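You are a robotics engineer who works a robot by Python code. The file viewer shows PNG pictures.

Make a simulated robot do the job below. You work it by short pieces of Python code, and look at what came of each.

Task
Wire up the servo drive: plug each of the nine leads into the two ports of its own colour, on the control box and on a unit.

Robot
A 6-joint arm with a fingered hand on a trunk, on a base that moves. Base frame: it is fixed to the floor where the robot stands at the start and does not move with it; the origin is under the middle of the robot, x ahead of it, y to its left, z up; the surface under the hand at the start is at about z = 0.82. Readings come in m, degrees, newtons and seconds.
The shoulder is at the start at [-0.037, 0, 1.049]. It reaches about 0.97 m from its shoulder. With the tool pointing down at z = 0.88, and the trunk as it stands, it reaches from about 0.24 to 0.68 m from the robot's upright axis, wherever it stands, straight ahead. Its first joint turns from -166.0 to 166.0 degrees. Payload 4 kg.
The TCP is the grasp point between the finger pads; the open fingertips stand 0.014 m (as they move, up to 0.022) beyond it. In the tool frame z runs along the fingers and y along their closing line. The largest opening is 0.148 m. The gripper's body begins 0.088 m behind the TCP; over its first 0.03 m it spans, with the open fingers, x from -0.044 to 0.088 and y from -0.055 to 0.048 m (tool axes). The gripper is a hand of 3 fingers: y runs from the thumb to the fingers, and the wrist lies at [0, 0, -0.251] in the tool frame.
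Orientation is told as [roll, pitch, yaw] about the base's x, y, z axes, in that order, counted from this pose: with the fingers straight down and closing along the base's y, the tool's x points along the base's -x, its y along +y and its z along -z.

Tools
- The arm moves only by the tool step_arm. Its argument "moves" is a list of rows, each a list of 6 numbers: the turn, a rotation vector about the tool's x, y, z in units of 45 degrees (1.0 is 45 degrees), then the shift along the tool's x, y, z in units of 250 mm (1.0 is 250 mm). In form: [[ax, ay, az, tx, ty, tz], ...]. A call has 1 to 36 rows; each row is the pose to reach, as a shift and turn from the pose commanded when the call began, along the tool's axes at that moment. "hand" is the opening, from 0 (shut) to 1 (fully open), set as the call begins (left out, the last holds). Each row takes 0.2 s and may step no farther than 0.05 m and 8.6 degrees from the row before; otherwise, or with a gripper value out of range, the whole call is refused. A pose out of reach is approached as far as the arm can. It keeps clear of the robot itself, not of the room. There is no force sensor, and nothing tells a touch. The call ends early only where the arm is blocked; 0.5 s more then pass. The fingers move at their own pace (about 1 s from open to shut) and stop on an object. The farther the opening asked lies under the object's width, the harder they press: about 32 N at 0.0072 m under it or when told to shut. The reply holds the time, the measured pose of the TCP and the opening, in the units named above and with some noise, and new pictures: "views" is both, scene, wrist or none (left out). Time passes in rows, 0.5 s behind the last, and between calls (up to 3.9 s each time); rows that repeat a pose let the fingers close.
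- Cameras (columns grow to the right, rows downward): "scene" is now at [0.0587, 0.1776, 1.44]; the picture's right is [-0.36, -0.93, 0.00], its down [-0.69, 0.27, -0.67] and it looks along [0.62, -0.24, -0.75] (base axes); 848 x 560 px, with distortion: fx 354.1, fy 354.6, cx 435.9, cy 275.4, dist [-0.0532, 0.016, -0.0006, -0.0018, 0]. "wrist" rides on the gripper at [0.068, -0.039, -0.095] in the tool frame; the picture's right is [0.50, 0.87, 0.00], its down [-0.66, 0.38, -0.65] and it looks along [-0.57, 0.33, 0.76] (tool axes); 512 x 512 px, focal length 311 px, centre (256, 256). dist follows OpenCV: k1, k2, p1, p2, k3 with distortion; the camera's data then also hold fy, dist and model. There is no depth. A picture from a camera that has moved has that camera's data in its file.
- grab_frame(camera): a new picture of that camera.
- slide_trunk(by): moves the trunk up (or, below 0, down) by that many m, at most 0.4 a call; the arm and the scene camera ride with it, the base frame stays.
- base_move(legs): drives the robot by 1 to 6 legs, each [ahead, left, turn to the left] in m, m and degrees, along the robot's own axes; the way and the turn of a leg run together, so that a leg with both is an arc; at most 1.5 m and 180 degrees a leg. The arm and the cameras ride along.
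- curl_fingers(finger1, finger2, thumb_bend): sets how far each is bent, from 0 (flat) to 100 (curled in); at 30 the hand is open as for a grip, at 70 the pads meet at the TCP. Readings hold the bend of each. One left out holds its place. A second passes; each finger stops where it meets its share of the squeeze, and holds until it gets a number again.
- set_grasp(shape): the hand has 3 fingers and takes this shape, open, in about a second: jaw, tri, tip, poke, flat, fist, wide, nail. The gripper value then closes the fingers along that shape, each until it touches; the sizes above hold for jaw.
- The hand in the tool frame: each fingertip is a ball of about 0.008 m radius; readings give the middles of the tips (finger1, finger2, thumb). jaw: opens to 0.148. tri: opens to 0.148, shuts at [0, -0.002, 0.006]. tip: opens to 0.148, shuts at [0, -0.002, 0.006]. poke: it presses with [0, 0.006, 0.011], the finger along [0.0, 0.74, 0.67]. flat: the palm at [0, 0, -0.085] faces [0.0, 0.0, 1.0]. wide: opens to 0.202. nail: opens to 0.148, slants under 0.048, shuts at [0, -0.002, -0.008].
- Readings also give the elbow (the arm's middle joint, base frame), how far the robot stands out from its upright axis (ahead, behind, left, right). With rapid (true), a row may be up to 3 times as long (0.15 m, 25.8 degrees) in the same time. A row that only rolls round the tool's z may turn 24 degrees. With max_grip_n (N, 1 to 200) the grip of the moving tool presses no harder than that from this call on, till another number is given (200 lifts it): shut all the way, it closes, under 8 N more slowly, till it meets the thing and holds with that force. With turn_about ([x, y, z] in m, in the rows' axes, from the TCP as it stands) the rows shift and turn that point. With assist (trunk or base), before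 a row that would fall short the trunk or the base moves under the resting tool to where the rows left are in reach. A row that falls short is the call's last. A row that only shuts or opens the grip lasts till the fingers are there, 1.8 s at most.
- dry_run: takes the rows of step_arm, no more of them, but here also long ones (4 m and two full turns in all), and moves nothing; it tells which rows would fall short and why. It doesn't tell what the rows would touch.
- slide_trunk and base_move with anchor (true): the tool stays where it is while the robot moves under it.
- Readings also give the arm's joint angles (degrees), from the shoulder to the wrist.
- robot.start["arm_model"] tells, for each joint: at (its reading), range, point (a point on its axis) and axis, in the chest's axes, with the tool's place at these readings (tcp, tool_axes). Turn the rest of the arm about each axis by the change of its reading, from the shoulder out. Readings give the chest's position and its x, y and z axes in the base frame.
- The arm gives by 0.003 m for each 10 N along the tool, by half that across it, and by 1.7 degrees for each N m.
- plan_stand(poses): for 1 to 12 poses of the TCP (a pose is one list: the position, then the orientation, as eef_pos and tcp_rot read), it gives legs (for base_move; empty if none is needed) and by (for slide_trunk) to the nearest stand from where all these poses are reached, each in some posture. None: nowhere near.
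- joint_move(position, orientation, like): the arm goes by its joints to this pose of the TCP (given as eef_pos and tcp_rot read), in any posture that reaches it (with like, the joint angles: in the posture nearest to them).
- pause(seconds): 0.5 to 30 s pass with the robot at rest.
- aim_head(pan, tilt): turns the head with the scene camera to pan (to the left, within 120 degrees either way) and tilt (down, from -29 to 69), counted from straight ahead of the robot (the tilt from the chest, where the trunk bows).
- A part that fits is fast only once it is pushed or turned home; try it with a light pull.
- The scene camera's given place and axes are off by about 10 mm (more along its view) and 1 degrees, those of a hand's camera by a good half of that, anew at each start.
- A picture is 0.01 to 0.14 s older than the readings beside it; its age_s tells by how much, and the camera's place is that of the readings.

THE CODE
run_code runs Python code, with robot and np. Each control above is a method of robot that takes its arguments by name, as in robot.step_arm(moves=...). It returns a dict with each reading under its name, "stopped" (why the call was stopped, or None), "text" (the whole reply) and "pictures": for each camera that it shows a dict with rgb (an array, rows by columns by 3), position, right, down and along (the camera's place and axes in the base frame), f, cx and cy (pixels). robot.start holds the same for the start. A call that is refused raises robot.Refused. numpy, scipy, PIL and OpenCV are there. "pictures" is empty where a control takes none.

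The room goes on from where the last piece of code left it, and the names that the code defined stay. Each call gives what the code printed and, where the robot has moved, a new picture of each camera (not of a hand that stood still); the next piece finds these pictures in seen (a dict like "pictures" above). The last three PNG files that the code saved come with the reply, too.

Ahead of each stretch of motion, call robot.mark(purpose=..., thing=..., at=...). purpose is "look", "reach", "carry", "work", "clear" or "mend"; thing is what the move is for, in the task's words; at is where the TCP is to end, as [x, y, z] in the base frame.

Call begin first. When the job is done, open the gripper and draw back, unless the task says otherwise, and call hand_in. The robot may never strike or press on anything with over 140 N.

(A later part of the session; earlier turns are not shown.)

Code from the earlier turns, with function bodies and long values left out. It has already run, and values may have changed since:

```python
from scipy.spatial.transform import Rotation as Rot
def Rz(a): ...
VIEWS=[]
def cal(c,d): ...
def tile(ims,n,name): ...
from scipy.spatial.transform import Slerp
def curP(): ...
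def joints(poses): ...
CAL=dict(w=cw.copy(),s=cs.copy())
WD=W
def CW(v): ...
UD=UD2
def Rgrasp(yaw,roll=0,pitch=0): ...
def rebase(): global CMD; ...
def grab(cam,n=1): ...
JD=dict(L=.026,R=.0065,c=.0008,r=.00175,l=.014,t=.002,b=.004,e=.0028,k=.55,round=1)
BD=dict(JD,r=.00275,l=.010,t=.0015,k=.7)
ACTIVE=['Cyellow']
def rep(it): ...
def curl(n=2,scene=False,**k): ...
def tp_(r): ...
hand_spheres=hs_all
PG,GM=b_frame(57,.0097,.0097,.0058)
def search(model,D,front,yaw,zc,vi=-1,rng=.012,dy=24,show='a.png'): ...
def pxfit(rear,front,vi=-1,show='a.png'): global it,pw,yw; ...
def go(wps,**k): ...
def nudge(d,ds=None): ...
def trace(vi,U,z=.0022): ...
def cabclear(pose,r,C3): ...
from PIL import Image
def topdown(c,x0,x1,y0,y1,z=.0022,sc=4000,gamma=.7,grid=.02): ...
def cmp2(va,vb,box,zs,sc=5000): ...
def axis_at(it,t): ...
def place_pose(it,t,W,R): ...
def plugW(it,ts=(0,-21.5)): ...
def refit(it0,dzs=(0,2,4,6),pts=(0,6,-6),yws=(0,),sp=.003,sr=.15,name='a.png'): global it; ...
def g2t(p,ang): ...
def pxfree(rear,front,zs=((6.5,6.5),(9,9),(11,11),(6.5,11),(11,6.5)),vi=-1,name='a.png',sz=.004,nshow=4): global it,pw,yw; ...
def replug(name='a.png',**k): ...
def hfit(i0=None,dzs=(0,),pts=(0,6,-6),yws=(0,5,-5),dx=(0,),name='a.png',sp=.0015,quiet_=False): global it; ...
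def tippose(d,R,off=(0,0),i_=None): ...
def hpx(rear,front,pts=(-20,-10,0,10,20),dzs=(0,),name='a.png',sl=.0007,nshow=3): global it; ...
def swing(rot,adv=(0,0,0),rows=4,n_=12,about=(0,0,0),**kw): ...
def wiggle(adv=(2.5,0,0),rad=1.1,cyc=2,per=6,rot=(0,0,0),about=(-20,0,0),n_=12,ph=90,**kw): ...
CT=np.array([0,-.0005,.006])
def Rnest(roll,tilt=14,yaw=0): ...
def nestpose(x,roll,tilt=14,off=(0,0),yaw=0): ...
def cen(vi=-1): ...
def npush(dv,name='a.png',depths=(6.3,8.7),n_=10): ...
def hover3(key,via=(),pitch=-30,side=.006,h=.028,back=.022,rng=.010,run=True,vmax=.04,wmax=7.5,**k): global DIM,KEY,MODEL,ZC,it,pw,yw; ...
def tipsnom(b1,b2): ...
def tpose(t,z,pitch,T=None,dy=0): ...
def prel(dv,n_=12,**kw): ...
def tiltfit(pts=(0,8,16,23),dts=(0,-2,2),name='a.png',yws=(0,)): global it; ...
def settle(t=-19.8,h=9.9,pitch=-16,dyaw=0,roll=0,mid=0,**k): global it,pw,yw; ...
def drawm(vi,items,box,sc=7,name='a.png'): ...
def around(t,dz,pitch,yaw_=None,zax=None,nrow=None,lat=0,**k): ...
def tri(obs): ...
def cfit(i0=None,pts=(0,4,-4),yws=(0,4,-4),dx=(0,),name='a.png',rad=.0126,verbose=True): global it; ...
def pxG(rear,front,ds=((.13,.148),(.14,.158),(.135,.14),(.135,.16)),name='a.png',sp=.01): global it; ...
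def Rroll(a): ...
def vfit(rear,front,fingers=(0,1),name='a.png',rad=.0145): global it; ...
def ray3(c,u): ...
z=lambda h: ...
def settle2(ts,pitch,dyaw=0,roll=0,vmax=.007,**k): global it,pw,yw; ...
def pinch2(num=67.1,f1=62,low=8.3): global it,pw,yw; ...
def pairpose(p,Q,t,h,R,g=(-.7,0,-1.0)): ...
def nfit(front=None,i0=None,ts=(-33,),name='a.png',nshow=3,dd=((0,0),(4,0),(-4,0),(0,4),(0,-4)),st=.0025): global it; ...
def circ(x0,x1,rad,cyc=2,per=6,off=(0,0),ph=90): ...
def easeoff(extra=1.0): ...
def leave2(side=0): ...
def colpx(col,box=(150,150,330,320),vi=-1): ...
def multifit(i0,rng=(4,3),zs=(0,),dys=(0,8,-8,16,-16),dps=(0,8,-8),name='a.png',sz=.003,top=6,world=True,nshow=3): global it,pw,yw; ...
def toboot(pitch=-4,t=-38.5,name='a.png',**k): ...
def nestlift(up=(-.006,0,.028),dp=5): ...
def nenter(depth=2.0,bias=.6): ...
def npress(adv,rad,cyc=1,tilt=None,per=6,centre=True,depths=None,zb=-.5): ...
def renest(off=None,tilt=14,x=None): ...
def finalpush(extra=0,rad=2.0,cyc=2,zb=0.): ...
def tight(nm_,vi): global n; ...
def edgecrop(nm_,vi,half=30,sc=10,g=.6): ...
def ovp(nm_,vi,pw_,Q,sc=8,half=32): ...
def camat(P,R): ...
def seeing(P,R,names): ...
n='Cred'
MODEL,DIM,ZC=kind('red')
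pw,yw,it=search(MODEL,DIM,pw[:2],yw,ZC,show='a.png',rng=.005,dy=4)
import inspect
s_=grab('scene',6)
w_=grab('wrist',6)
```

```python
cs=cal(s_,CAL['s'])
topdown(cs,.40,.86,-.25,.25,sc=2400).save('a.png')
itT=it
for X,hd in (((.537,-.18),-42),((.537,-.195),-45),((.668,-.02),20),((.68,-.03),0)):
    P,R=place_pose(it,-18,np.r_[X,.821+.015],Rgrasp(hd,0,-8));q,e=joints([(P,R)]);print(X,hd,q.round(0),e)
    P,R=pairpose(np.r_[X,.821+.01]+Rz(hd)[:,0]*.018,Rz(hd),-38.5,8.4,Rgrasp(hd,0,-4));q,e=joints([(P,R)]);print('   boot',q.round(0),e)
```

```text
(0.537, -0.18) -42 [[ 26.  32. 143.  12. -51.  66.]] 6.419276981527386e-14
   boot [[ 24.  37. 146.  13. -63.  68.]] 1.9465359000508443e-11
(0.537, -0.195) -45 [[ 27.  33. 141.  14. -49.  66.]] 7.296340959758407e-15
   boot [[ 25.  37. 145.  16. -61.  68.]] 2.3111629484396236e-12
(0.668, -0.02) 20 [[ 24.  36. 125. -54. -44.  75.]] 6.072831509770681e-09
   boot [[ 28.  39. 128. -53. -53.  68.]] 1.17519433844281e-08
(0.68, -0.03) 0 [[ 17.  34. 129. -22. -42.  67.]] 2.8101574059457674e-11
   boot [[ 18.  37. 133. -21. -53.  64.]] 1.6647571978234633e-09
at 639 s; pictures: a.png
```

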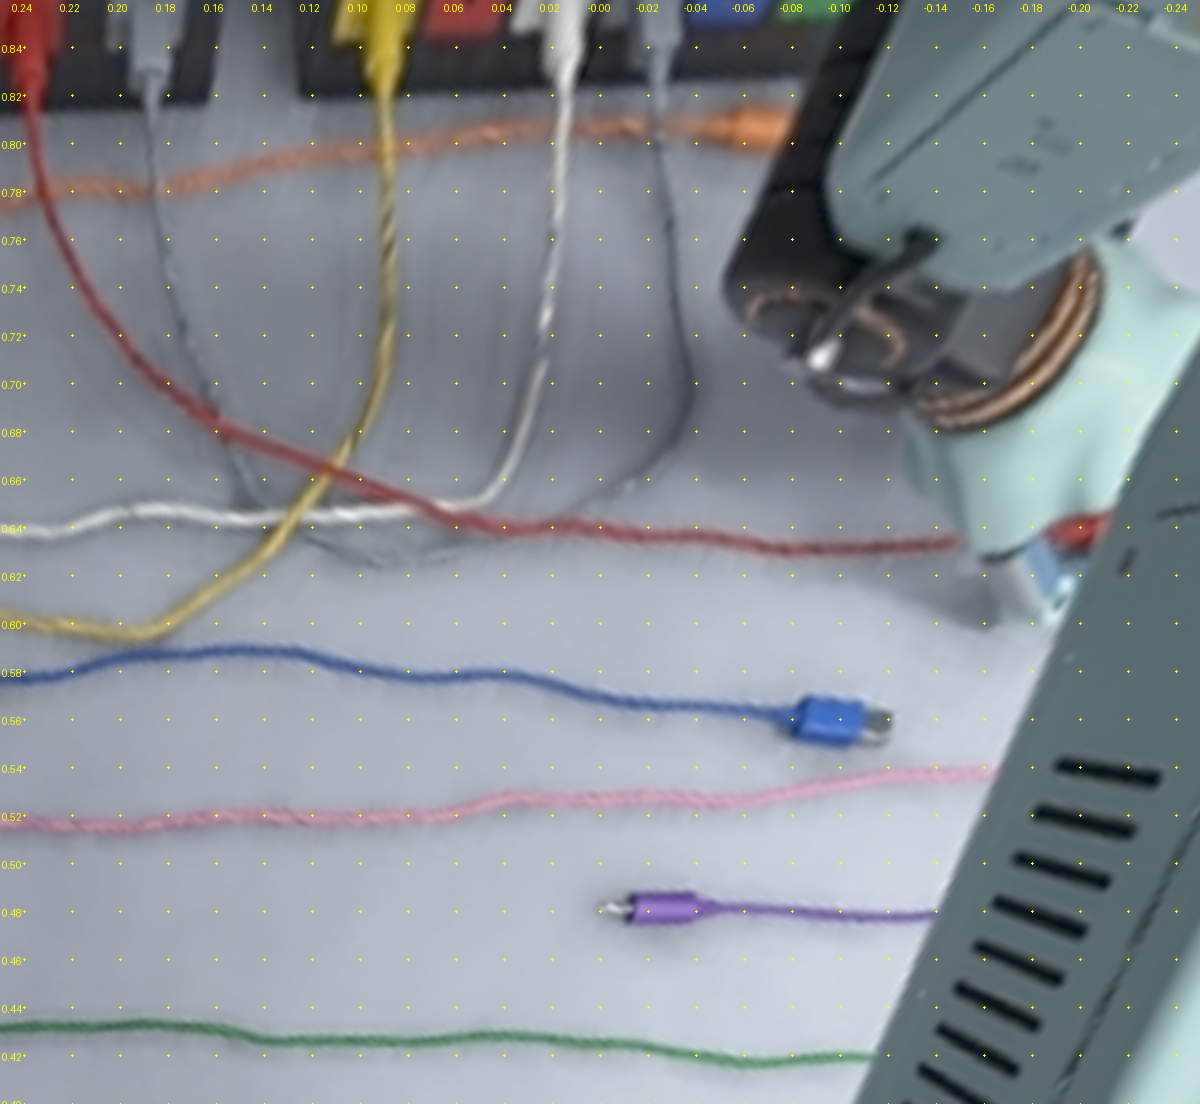

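```python
ACTIVE[:]=[n];rebase();P0,R0=curP()
X=np.array([.538,-.187,.821+.016]);R1=Rgrasp(-44,0,-8);P1,_=place_pose(it,-18,X,R1)
Rm=lambda f:Slerp([0,1],Rot.from_matrix([R0,R1]))(f).as_matrix()
W=[(P0+[0,0,.009],R0),(P0+(P1-P0)*.25+[0,0,.018],Rm(.2)),(P0+(P1-P0)*.75+[0,0,.016],Rm(.72)),(P1+[0,0,.003],R1),(P1,R1)]
print(joints(W)[0].round(0))
robot.mark(purpose='carry',thing='red lead plug',at=[float(x) for x in P1])
go(W,vmax=.014,wmax=5,n=10,scene=False,usecmd=False)
hfit(itT);plugW(it,(0,-18,-35))
topdown(CW(VIEWS[-1]),.48,.60,-.26,-.12,sc=6000,grid=.01).save('b.png')
```

```text
[[ 11.  42. 103. 101. -46.  24.]
 [ 12.  37. 115.  86. -42.  33.]
 [ 19.  30. 135.  38. -42.  58.]
 [ 26.  32. 142.  14. -49.  66.]
 [ 26.  32. 142.  14. -50.  66.]]
clearance mm: {'table': (3.3, 'thtip', 0)}
13 rows; q min [ 11.  30. 103.  14. -50.  25.] max [ 26.  43. 142. 100. -40.  66.] err 0.0
locate 438 {} [0. 0. 0.] [0. 0. 0.] None
miss mm [ 1.1  0.7 -0.1] deg [-0.2  0.2 -0.2] lag [ 1.1  0.7 -0.1] bend [62.0, 67.0, 66.0] tips [[15.3, 0.3, 22.5], [-0.2, -11.9, -1.8], [-1.1, 12.5, -2.1]]
[20, 10, 17, 17, 14, 16, 20, 15, 14]
438 G [17.3 -0.3  0. ] [  0.6 -15.   -2.5] n 34 sc 20 med 0.16 f1,f2,th in plug [[3.8, 0.8, 22.2], [-16.9, -12.3, 2.8], [-18.9, 12.1, 2.7]]
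tip vs Cred (in, left, up) mm [-275.18 -260.66  -26.74] angles [ -0.   -7.  -49.3]
axis [[551.5, -199.5, 17.3], [539.2, -186.6, 15.1], [527.7, -174.3, 13.0]] [ -0.   -7.  -46.6] tips h [39.8 18.  17.7]
at 642 s; pictures: scene, wrist, a.png, b.png
```

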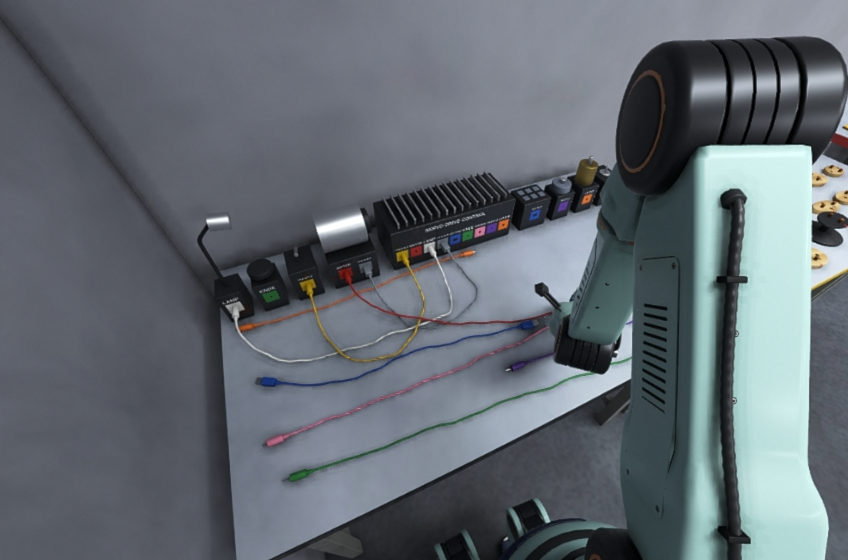

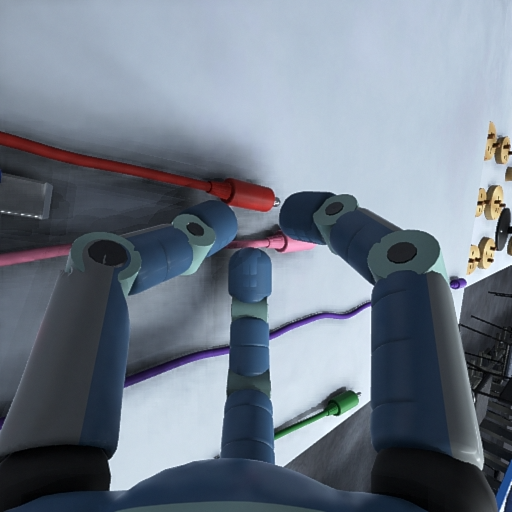

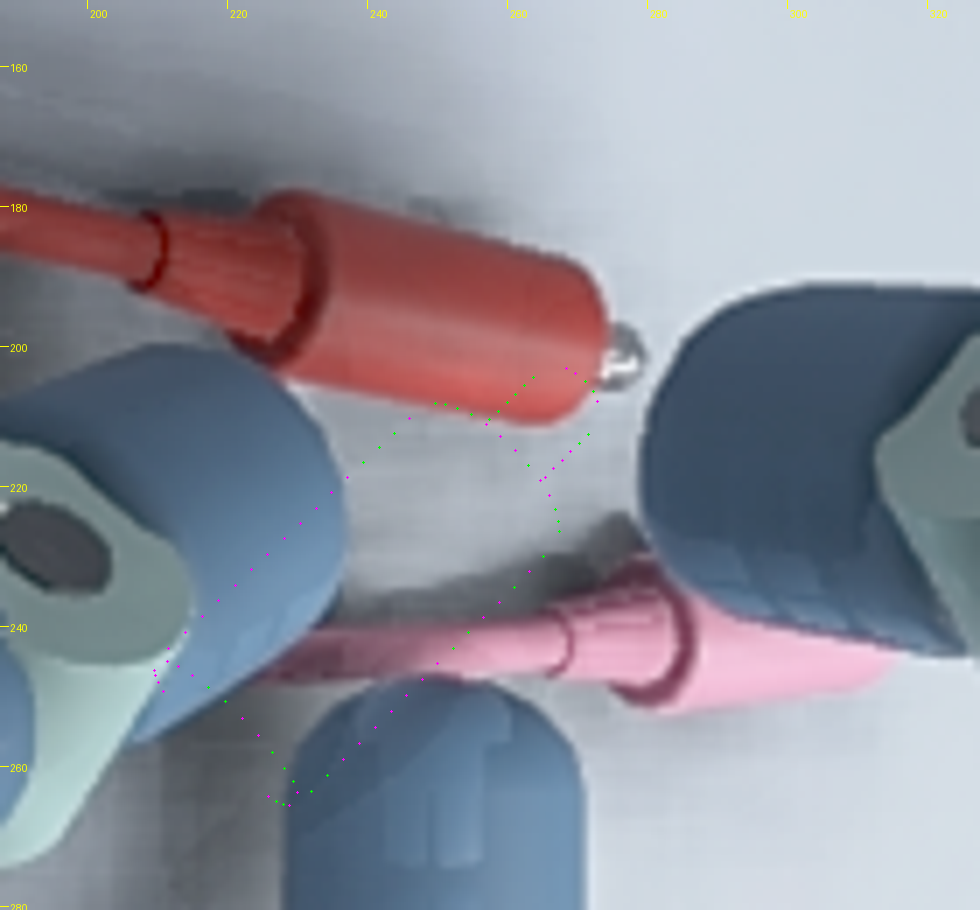

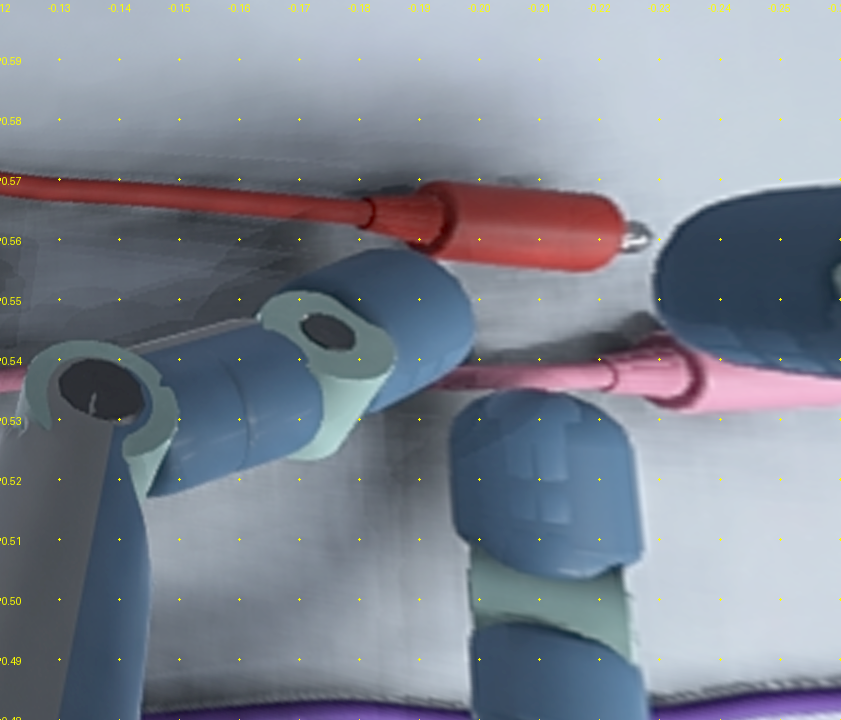

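```python
last=None
for i,v in enumerate(VIEWS):
    sh=v['r'].get('shape')
    if sh!=last: print(i,sh,v['r']['clock'],v['r'].get('bend'),v['r'].get('finger_gap'),v['r']['fingertips'],v['r']['eef_pos'],v['r']['tcp_rot'])
    last=sh
print(robot.start['text'][:3000])
print(BD,JD,UD)
```

```text
0 jaw 0.0 [30.0, 30.0, 30.0] 0.1479 [[0.0711, 0.0415, 0.0058], [-0.0715, 0.0412, 0.0065], [-0.0002, -0.0815, 0.0059]] [0.3954, 0.0934, 1.1663] [0.0, 0.0, 0.1]
4 fingers 8.7 [92.0, 57.0, 40.0] 0.0302 [[-0.0171, -0.0088, -0.0299], [-0.0283, 0.0158, 0.0062], [0.0009, -0.0321, 0.005]] [0.7567, 0.0383, 0.8908] [18.1, 28.0, -55.5]
7 jaw 13.6 [71.0, 71.0, 46.0] 0.0607 [[0.008, 0.0045, 0.0016], [-0.0059, 0.0034, 0.0009], [0.0004, -0.0597, 0.0087]] [0.758, 0.0448, 0.8604] [18.8, 29.4, -52.0]
8 fingers 16.0 [94.0, 60.0, 36.0] 0.0299 [[-0.0193, -0.011, -0.0339], [-0.0227, 0.0133, 0.0059], [0.0003, -0.0181, 0.0058]] [0.758, 0.0449, 0.8602] [18.8, 29.5, -52.1]
55 jaw 97.5 [71.0, 71.0, 68.0] 0.0065 [[0.0059, 0.0022, 0.0048], [-0.0049, 0.002, 0.0037], [-0.0001, -0.0078, 0.0036]] [0.7552, -0.008, 0.9267] [18.6, 30.3, -147.2]
56 fingers 99.2 [90.0, 61.0, 69.0] 0.0214 [[-0.0175, -0.0105, -0.0242], [-0.021, 0.0125, 0.0059], [-0.0005, -0.0098, 0.006]] [0.7552, -0.008, 0.9267] [18.6, 30.3, -147.2]
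134 nail 203.2 [31.0, 31.0, 32.0] 0.1386 [[0.07, 0.0406, 0.0057], [-0.0695, 0.0397, 0.007], [-0.001, -0.0813, 0.0058]] [0.7351, 0.0951, 0.9279] [17.7, -0.2, -82.4]
136 fingers 209.9 [61.0, 61.0, 64.0] 0.0152 [[0.0209, 0.0126, 0.0057], [-0.0216, 0.0117, 0.0062], [0.0008, -0.0052, -0.0086]] [0.7351, 0.0951, 0.9279] [17.7, -0.2, -82.4]
clock: 0.0
eef_pos: [0.3954, 0.0934, 1.1663]
tcp_rot: [0.0, 0.0, 0.1]
finger_gap: 0.1479
shape: jaw
bend: [30.0, 30.0, 30.0]
fingertips: [[0.0711, 0.0415, 0.0058], [-0.0715, 0.0412, 0.0065], [-0.0002, -0.0815, 0.0059]]
joint angles: [-14.4, -1.1, 0.0, 86.5, -2.6, 84.6, -75.6]
elbow: [0.0562, 0.0067, 1.4114]
trunk travel left (down, up): [-0.2, 0.117]
robot x, y, heading: [0.0034, -0.0029, -0.1]
stands out: [0.479, 0.309, 0.356, 0.26]
chest position: [-0.0657, 0.0006, 1.0533]
chest axes: [[0.9839, 0.0, -0.1789], [0.0, 1.0, 0.0], [0.1789, 0.0, 0.9839]]
head pan, tilt: [-21.4, 48.2]
{'L': 0.0264, 'R': 0.0065, 'c': 0.00075, 'r': 0.00272, 'l': 0.0087, 't': 0.0015, 'b': 0.0042, 'e': 0.0027, 'k': 0.7, 'round': 1} {'L': 0.0262, 'R': 0.0065, 'c': 0.00075, 'r': 0.0016, 'l': 0.0134, 't': 0.002, 'b': 0.0042, 'e': 0.0027, 'k': 0.55, 'round': 1, 'ci': 0.0004} {'L': np.float64(0.026418353233820763), 'W': np.float64(0.014622038874228633), 'H': np.float64(0.011075199398315472), 'c': np.float64(0.0007937598076697046), 'l': np.float64(0.012793463331083174), 'w': np.float64(0.011816919218261219), 'h': np.float64(0.007616314458530412), 't': np.float64(0.0012618141537937436), 'u': np.float64(0.0003261081709214554)}
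at 642 s; pictures: none, as the robot has not moved
```

```python
for i in range(132,140):
    r=VIEWS[i]['r'];print(i,r['shape'],r['clock'],r['bend'],r['finger_gap'],r['fingertips'],r['eef_pos'],r['tcp_rot'])
tile([Image.fromarray(VIEWS[i]['w']['rgb']).resize((700,700),Image.BICUBIC) for i in (134,135,136,137)],2).save('a.png') if True else None
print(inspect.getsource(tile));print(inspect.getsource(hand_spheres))
```

```text
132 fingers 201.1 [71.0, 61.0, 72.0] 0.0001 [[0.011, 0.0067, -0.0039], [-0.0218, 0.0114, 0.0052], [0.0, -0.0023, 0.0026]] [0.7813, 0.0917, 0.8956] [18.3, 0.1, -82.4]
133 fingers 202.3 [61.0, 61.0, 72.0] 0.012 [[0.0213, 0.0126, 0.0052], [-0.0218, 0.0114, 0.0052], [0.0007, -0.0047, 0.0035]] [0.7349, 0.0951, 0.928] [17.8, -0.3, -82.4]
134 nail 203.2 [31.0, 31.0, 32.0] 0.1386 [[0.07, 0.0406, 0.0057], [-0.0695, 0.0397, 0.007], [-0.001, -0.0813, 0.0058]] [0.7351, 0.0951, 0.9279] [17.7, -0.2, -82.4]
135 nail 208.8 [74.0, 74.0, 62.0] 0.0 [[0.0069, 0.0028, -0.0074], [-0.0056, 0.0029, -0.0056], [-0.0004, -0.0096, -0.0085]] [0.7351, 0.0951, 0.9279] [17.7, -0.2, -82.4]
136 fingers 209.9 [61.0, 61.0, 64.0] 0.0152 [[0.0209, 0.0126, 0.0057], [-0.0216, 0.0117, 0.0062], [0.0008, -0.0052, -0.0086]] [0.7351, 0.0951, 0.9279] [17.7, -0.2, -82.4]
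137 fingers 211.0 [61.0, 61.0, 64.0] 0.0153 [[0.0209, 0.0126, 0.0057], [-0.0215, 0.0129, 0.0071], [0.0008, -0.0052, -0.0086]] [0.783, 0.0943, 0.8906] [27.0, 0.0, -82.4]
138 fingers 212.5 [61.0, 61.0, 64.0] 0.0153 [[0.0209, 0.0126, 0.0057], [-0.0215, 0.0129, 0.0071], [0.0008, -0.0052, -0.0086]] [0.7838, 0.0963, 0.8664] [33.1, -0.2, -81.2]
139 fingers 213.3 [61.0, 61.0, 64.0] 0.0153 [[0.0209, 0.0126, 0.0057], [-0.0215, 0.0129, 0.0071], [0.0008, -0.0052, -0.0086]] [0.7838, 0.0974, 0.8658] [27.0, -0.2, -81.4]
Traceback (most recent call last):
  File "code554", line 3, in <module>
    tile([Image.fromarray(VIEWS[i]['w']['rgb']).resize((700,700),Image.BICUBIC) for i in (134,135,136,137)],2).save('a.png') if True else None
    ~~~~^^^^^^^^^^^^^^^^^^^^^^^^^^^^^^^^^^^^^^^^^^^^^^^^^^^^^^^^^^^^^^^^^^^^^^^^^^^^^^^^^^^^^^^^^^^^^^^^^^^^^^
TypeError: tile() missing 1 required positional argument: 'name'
at 642 s; pictures: none, as the robot has not moved
```

```python
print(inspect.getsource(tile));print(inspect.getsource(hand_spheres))
im=Image.new('RGB',(1600,800))
for k,i in enumerate((135,136)):
    im.paste(Image.fromarray((255*(VIEWS[i]['w']['rgb']/255.)**.7).astype('u1')).crop((56,100,456,500)).resize((800,800),Image.BICUBIC),(800*k,0))
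im.save('a.png')
print(GM.round(3),CT)
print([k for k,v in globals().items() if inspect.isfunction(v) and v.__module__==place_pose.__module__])
```

```text
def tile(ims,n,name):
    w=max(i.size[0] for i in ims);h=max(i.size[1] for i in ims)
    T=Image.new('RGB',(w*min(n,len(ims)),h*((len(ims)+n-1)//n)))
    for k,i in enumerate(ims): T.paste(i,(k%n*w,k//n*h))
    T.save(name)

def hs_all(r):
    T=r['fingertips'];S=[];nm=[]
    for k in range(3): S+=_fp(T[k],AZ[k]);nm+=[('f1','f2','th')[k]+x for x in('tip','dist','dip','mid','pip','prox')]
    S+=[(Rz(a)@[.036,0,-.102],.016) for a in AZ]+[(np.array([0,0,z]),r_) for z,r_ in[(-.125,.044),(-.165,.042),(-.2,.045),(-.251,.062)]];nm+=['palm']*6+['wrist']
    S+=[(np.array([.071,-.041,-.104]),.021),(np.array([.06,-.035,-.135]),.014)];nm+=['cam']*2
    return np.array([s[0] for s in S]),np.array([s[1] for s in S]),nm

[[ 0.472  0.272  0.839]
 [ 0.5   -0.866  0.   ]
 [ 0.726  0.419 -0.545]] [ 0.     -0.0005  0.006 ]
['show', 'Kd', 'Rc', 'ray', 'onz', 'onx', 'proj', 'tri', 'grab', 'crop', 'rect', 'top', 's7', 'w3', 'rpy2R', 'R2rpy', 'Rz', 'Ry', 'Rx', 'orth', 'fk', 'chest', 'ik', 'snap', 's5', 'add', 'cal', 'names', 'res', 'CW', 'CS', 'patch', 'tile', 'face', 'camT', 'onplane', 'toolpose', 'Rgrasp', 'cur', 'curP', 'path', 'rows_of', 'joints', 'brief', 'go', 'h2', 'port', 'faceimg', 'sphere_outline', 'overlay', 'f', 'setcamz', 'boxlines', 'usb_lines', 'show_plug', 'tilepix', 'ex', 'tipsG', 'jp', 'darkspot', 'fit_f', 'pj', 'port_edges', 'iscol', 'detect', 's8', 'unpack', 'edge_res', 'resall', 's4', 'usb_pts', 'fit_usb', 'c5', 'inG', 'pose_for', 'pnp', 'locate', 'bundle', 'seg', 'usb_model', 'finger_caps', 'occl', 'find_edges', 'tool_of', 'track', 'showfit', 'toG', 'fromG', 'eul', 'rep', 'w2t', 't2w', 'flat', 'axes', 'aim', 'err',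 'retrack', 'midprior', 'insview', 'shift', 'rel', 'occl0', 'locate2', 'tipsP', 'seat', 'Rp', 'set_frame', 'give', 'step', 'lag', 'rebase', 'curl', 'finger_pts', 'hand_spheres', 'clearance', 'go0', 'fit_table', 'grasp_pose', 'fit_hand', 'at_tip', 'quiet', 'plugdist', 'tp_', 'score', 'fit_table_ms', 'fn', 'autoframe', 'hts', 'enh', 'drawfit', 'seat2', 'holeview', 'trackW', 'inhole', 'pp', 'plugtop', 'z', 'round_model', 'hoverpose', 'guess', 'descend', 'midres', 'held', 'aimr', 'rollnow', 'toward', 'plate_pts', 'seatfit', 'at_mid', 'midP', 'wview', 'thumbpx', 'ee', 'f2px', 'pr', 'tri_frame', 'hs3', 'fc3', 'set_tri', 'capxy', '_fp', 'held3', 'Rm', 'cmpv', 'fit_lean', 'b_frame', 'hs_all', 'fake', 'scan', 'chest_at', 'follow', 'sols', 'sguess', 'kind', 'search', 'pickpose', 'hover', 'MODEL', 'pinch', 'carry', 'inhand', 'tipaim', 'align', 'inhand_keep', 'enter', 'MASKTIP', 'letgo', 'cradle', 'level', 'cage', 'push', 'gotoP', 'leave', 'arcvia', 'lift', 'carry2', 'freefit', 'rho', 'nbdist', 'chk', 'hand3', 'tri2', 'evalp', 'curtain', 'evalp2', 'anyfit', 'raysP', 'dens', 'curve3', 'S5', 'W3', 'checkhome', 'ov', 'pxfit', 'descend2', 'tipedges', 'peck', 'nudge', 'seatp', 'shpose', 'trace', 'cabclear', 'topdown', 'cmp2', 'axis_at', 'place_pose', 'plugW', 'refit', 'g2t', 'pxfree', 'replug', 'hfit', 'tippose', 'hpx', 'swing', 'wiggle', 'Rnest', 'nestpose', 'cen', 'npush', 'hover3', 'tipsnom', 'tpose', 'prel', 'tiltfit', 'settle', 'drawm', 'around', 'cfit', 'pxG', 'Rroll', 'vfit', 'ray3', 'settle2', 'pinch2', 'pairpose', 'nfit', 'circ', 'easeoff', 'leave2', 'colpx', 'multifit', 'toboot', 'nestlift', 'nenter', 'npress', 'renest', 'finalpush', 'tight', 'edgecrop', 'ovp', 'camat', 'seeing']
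at 642 s; pictures: a.png
```

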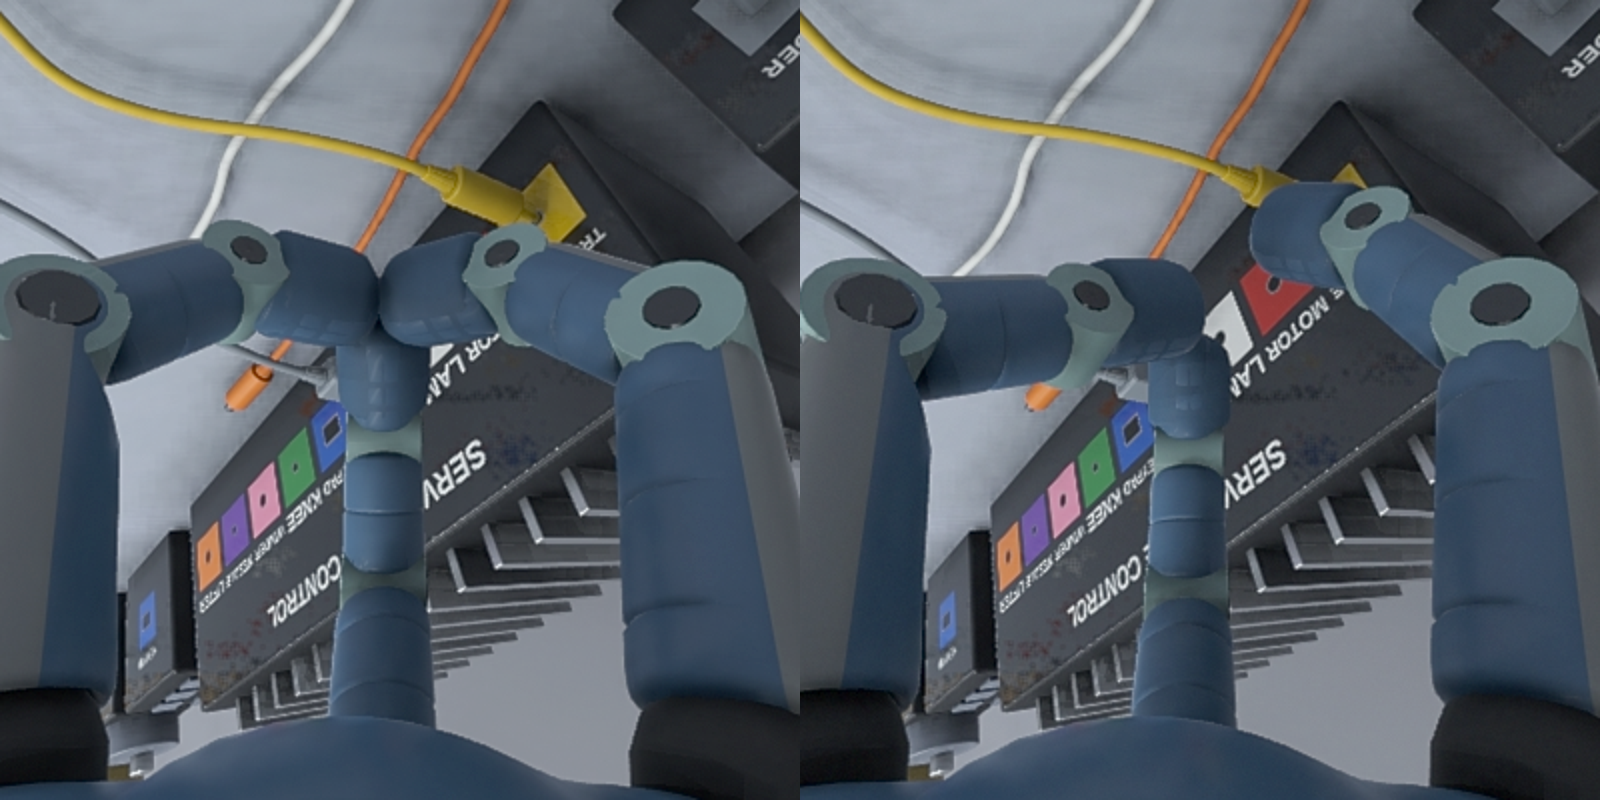

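```python
pxfit((228,189.5),(268,199.5));print(pw,yw);rep(it)
A=np.array([[v['r']['bend'][k],np.hypot(*v['r']['fingertips'][k][:2])*1000,v['r']['fingertips'][k][2]*1000,k] for v in VIEWS[140:] for k in range(3)])
for b in np.unique(A[:,0]):
    m=A[:,0]==b;print(b,m.sum(),np.median(A[m,1]).round(1),np.median(A[m,2]).round(1),end=' | ')
```

```text
on table [ 0.5609 -0.214   0.8275] -95.7 scores [55, 55, 54, 55, 42, 54, 55] sd [0.17 0.06] 0.3
[-272.1 -269.   -38.6] -98.4
[ 0.5609 -0.214   0.8275] -95.7
438 G [35.5 -4.1 -8.4] [  6.5  -4.8 -51.7] n 72 sc 55 med 0.21 f1,f2,th in plug [[-13.3, -9.4, 33.4], [-15.4, -31.8, 11.6], [-35.0, -17.3, 11.3]]
54.0 5 37.1 5.9 | 59.0 7 28.8 6.6 | 60.0 10 26.4 6.0 | 61.0 45 24.7 6.0 | 62.0 104 22.7 6.1 | 63.0 60 20.6 5.9 | 64.0 106 18.8 6.0 | 65.0 115 17.2 6.0 | 66.0 56 14.7 6.0 | 67.0 84 13.5 6.0 | 68.0 101 11.7 6.0 | 69.0 107 9.7 6.2 | 70.0 75 8.5 6.2 | 71.0 7 6.3 4.1 | 72.0 6 4.5 2.8 | 73.0 5 2.9 2.4 | 74.0 1 3.1 2.1 | 82.0 1 17.5 6.0 | 84.0 1 20.6 -46.0 | 100.0 1 21.2 -45.2 |
at 642 s; pictures: a.png
```

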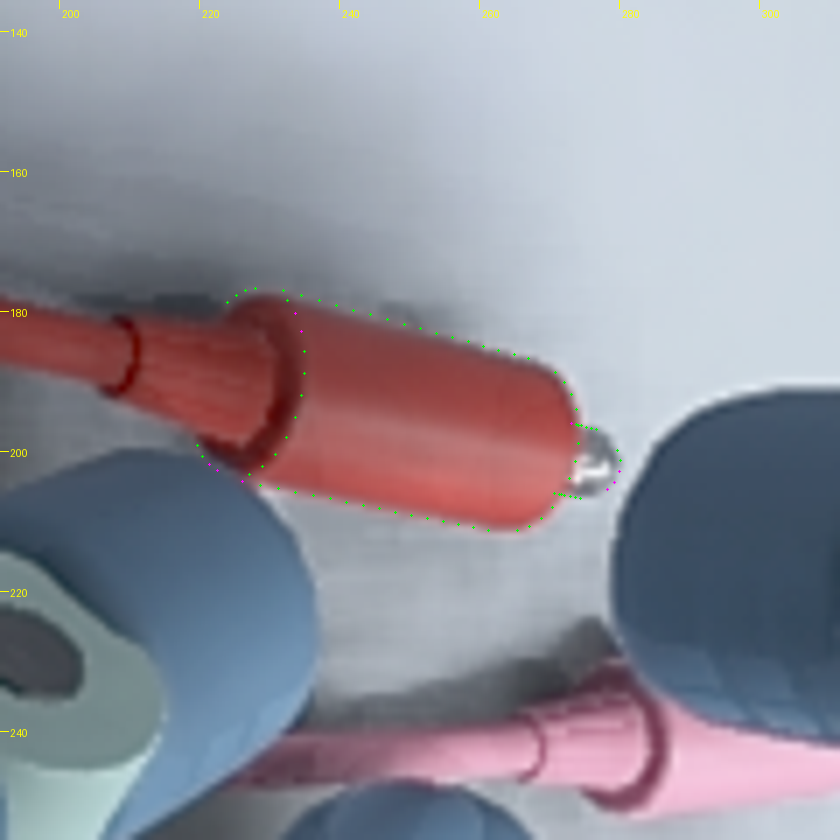

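```python
def lpose(t,h,pitch,T=None,lat=0,roll=0,dyaw=0):
    """pair's middle at (t,h) mm along the lying plug"""
    T=np.array(VIEWS[-1]['r']['fingertips']) if T is None else T
    R=Rgrasp(yw+dyaw,roll,pitch);m=T[1:].mean(0)
    return np.r_[pw[:2],WD['zt']]+Rz(yw)@np.array([t,lat,h])/1000+R@(PG-m),R
def tipsL(P=None,R=None,T=None):
    if P is None: P,R=curP()
    T=np.array(VIEWS[-1]['r']['fingertips']) if T is None else T
    return ((P+(T-PG)@R.T-np.r_[pw[:2],WD['zt']])@Rz(yw)*1000).round(1)
Tn=tipsnom(50.3,66.2)
for pt in (-50,-40,-30,-20,-10,-4):
    P,R=lpose(-39,8.3,pt,Tn);print(pt,joints([(P,R)])[0].round(0),tipsL(P,R,Tn).tolist())
P0,R0=curP();P1,R1=lpose(-43,24,-50,Tn)
W=[(P0+[0,0,.012],R0),((P0+P1)/2+[0,0,.022],Slerp([0,1],Rot.from_matrix([R0,R1]))(.5).as_matrix()),(P1,R1)]
ps=go(W,run=False,vmax=.015,r=dict(fingertips=Tn));print(joints(ps)[0].round(0))
```

```text
-50 [[ 28.  33. 107.  -5.  30. 131.]] [[12.4, -0.0, 14.6], [-39.0, -13.1, 8.3], [-39.0, 13.1, 8.3]]
-40 [[ 23.  32. 110. -29.  27. 158.]] [[10.6, -0.0, 23.5], [-39.0, -13.1, 8.3], [-39.0, 13.1, 8.3]]
-30 [[ 18.  33. 113. 128. -30.   4.]] [[7.2, -0.0, 31.8], [-39.0, -13.1, 8.3], [-39.0, 13.1, 8.3]]
-20 [[ 13.  35. 114. 113. -38.  22.]] [[2.4, -0.0, 39.5], [-39.0, -13.1, 8.3], [-39.0, 13.1, 8.3]]
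-10 [[  9.  39. 113. 105. -48.  34.]] [[-3.7, -0.0, 46.2], [-39.0, -13.1, 8.3], [-39.0, 13.1, 8.3]]
-4 [[  7.  41. 113. 102. -54.  38.]] [[-7.8, -0.0, 49.7], [-39.0, -13.1, 8.3], [-39.0, 13.1, 8.3]]
clearance mm: {}
13 rows; q min [ 24.  23. 110.  15. -49. -42.] max [ 26.  32. 142. 164. -13.  65.] err 0.0226
[[ 26.  32. 142.  15. -49.  65.]
 [ 26.  30. 142.  16. -47.  65.]
 [ 25.  27. 140.  22. -38.  64.]
 [ 24.  25. 137.  30. -30.  62.]
 [ 24.  23. 134.  42. -22.  54.]
 [ 24.  23. 130.  62. -16.  40.]
 [ 24.  23. 126.  92. -13.  14.]
 [ 25.  24. 122. 125. -14. -14.]
 [ 25.  25. 118. 147. -18. -32.]
 [ 26.  27. 114. 161. -23. -42.]
 [ 26.  29. 112. 164. -26. -40.]
 [ 25.  30. 110. 164. -28. -37.]
 [ 25.  30. 110. 164. -29. -36.]]
at 642 s; pictures: none, as the robot has not moved
```

```python
robot.mark(purpose='mend',thing='red lead plug',at=[float(x) for x in lpose(-19.5,9.6,-8)[0]])
curl(finger1=62,finger2=64.7,thumb_bend=64.7)
rebase();P0,R0=curP();P1,R1=lpose(-24,24,-8,lat=1)
go([((P0*.6+P1*.4)+[0,0,.009],Slerp([0,1],Rot.from_matrix([R0,R1]))(.4).as_matrix()),(P1,R1)],vmax=.012,n=10,scene=False,usecmd=False)
pw,yw,it=search(MODEL,DIM,pw[:2],yw,ZC,rng=.005,dy=8);rep(it)
topdown(CW(VIEWS[-1]),.50,.62,-.26,-.06,sc=5000,grid=.01).save('b.png')
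```

```text
locate 439 {} [0. 0. 0.] [0. 0. 0.] None
bend [62.0, 64.0, 64.0] tips [[15.3, 0.3, 22.5], [-3.3, -16.3, -4.9], [-3.5, 15.7, -3.7]] lag [1.1 0.5 0.3]
clearance mm: {'table': (9.1, 'f2tip', 0)}
10 rows; q min [ 10.  31. 113.  18. -49.  32.] max [ 25.  37. 141. 104. -43.  65.] err 0.0
locate 440 {} [0. 0. 0.] [0. 0. 0.] None
miss mm [-0.6  0.2 -0.2] deg [ 0.2 -0.3  0.5] lag [-0.6  0.2 -0.2] bend [62.0, 64.0, 64.0] tips [[15.3, 0.3, 22.5], [-3.3, -16.3, -4.9], [-3.5, 15.7, -3.7]]
found [ 0.5603 -0.2134  0.8275] -96.1 off guess [-0.6  0.6] -0.4 scores [49, 49, 49, 49, 49] med 0.2
440 G [ 22.4  -1.6 -18.1] [-0.1 -8.3 -0.9] n 56 sc 49 med 0.2 f1,f2,th in plug [[-1.2, 1.7, 41.2], [-23.3, -15.1, 16.7], [-23.8, 16.9, 18.1]]
at 645 s; pictures: scene, wrist, a.png, b.png
```

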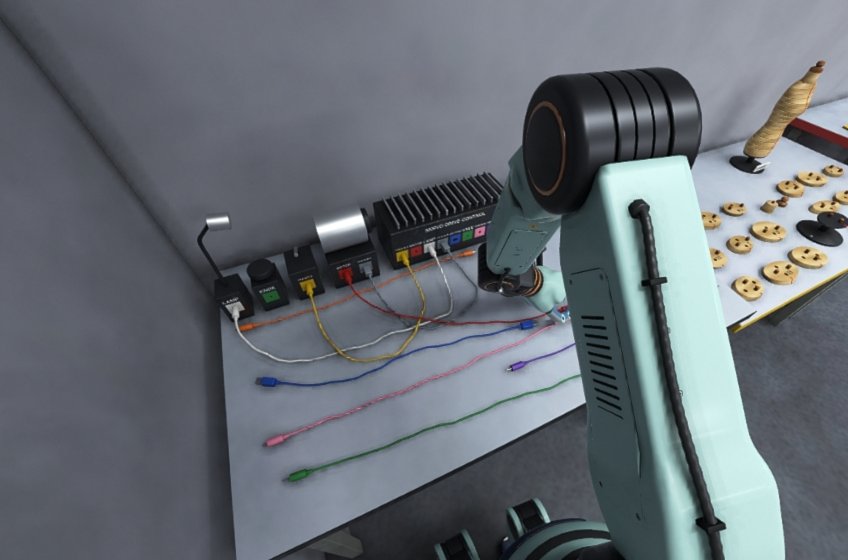

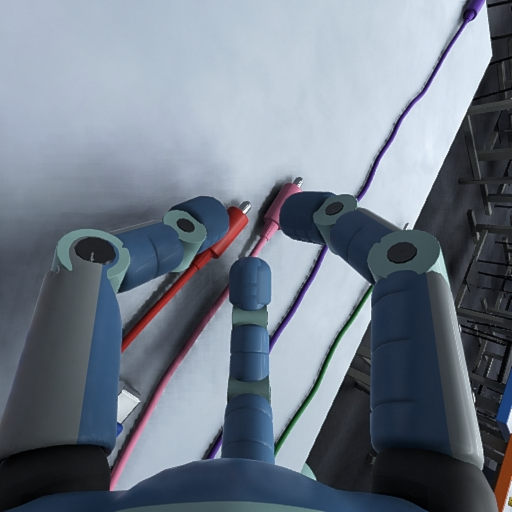

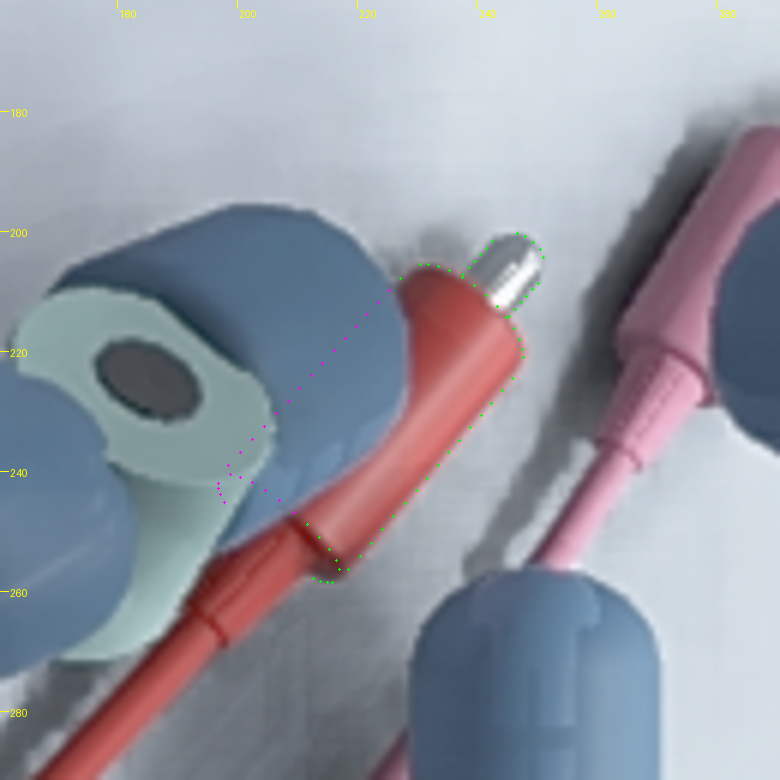

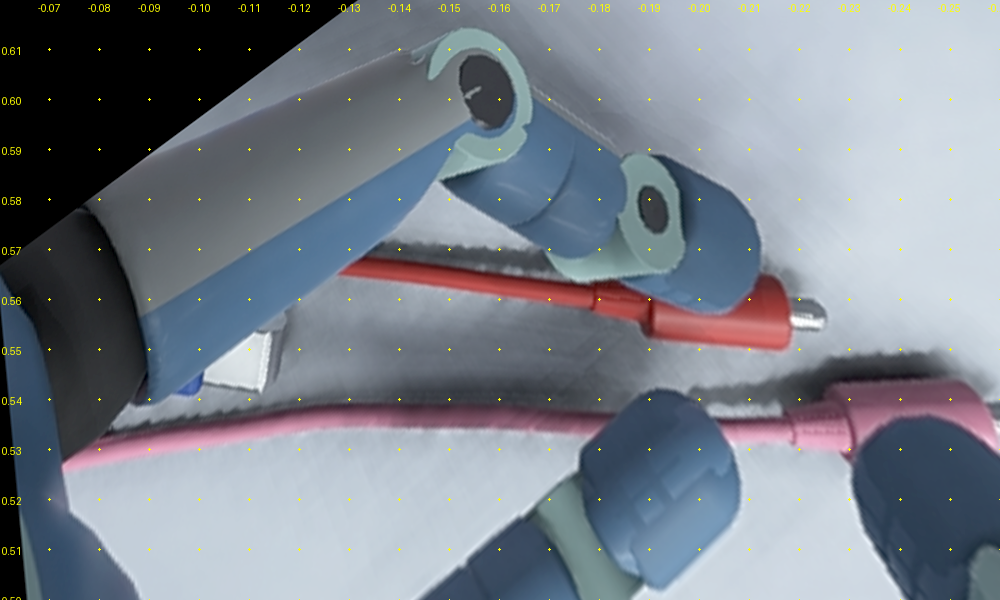

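```python
settle2([(-21,16),(-19.5,9.6)],-8)
pinch2(67.1)
```

```text
clearance mm: {'table': (1.0, 'f2tip', 4)}
5 rows; q min [ 11.  37. 113. 102. -49.  33.] max [ 11.  39. 114. 103. -48.  34.] err 0.0
locate 441 {} [0. 0. 0.] [0. 0. 0.] None
miss mm [ 0.4 -0.9  1.9] deg [-0.2 -0.1 -0. ] lag [ 0.4 -0.9  1.9] bend [62.0, 64.0, 64.0] tips [[15.3, 0.3, 22.5], [-3.3, -16.3, -4.9], [-3.5, 15.7, -3.7]]
on table [ 0.5599 -0.2137  0.8276] -94.5 scores [51, 36, 51, 51, 51, 51, 51] sd [0.1  0.12] 0.3
441 G [16.1 -0.9 -6.6] [-0.3 -7.9  1.6] n 70 sc 51 med 0.25 f1,f2,th in plug [[3.2, 1.1, 29.0], [-19.4, -14.9, 4.4], [-18.5, 17.1, 5.6]]
heights [35.5 10.9 12.2]
locate 442 {} [0. 0. 0.] [0. 0. 0.] None
bend [62.0, 66.0, 67.0] tips [[15.3, 0.3, 22.5], [-1.7, -14.3, -2.9], [-0.5, 10.6, -1.7]] lag [ 0.5 -0.8  2. ]
[35.6 12.7 13.8]
on table [ 0.5596 -0.2137  0.8276] -95.2 scores [38, 38, 38, 38, 38, 38, 39] sd [0.11 0.12] 0.5
442 G [16.2 -1.3 -6.7] [-0.2 -7.9  0.9] n 51 sc 39 med 0.22 f1,f2,th in plug [[3.1, 1.5, 29.1], [-17.4, -12.8, 6.2], [-15.7, 12.1, 7.3]]
moved [-0.1  0.1 -4.9] asked [ 0.   0.  -3.2] h [30.7  8.8  9. ]
on table [ 0.5611 -0.2129  0.8275] -95.9 scores [47, 47, 22, 47, 47, 47, 47] sd [0.1  0.11] 0.4
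443 G [14.7 -0.1 -2. ] [-0.1 -7.8  0.1] n 56 sc 47 med 0.17 f1,f2,th in plug [[3.9, 0.3, 24.2], [-15.9, -13.6, 2.3], [-15.7, 12.1, 2.5]]
[62.0, 66.0, 66.0]
at 649 s; pictures: scene, wrist, a.png
```

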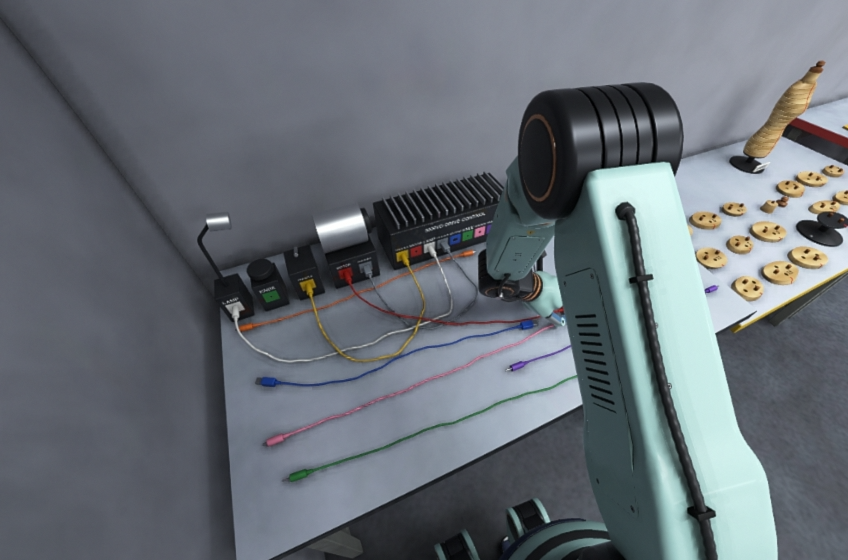

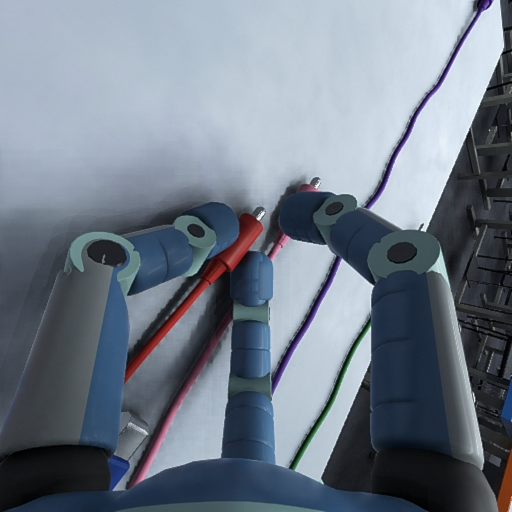

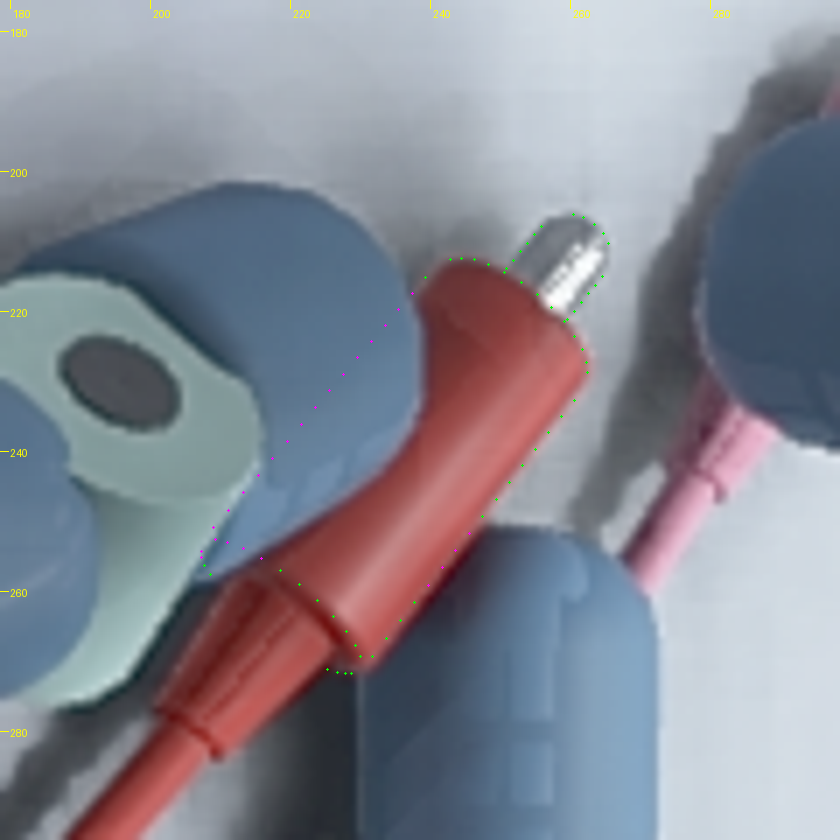

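```python
itT=it
tile([topdown(CW(VIEWS[i]),.53,.59,-.13,-.06,z=.0093,sc=8000,grid=.01) for i in (438,440,443)]+[topdown(cal(grab('scene',10),CAL['s']),.53,.59,-.13,-.06,z=.0093,sc=8000,grid=.01)],2,'a.png')
```

```text
at 649 s; pictures: a.png
```

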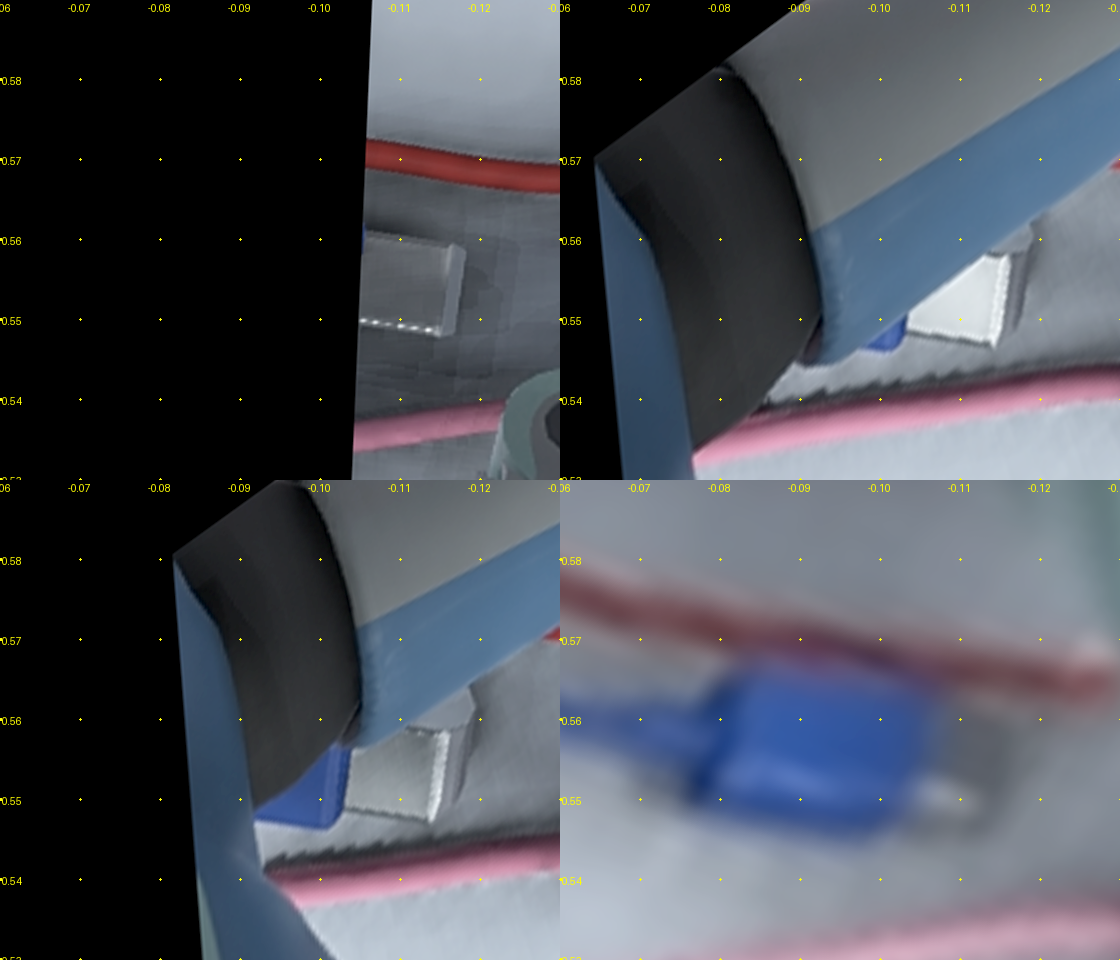

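```python
rebase();P0,R0=curP()
X=np.array([.5575,-.0875,.821+.021]);R1=Rgrasp(-93,0,-8);P1,_=place_pose(itT,-14,X,R1)
W=[(P0+[0,0,.009],R0),(P0+(P1-P0)*.25+[0,0,.014],R0),(P1+[0,.004,.004],R1),(P1+[0,.007,.002],R1),(P1,R1)]
robot.mark(purpose='carry',thing='red lead plug',at=[float(x) for x in P1])
go(W,vmax=.014,wmax=5,n=10,scene=False,usecmd=False)
hfit(itT);plugW(it,(0,-18,-35))
topdown(CW(VIEWS[-1]),.52,.60,-.14,-.04,z=.011,sc=8000,grid=.01).save('b.png')
```

```text
clearance mm: {'table': (3.7, 'f2tip', 0)}
13 rows; q min [ -4.  36. 113. 102. -54.  33.] max [ 11.  39. 118. 110. -49.  38.] err 0.0
locate 444 {} [0. 0. 0.] [0. 0. 0.] None
miss mm [ 0.1  0.9 -1.4] deg [ 0.2  0.2 -0.7] lag [ 0.1  0.9 -1.4] bend [62.0, 66.0, 68.0] tips [[15.3, 0.3, 22.5], [-1.7, -13.2, -2.3], [0.0, 12.1, -2.3]]
[24, 26, 37, 31, 21, 35, 29, 27, 36]
444 G [15.2 -2.8 -3.1] [ 0.8 -8.3 -5.9] n 52 sc 38 med 0.24 f1,f2,th in plug [[3.5, 3.4, 25.4], [-15.4, -12.1, 3.3], [-16.3, 13.3, 3.1]]
tip vs Cred (in, left, up) mm [-275.56 -164.04  -26.69] angles [  -0.3   -0.2 -102.3]
axis [[554.0, -100.7, 18.4], [557.0, -83.0, 18.3], [559.8, -66.2, 18.2]] [ -0.3  -0.2 -99.6] tips h [43.7 21.6 21.3]
at 652 s; pictures: scene, wrist, a.png, b.png
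```

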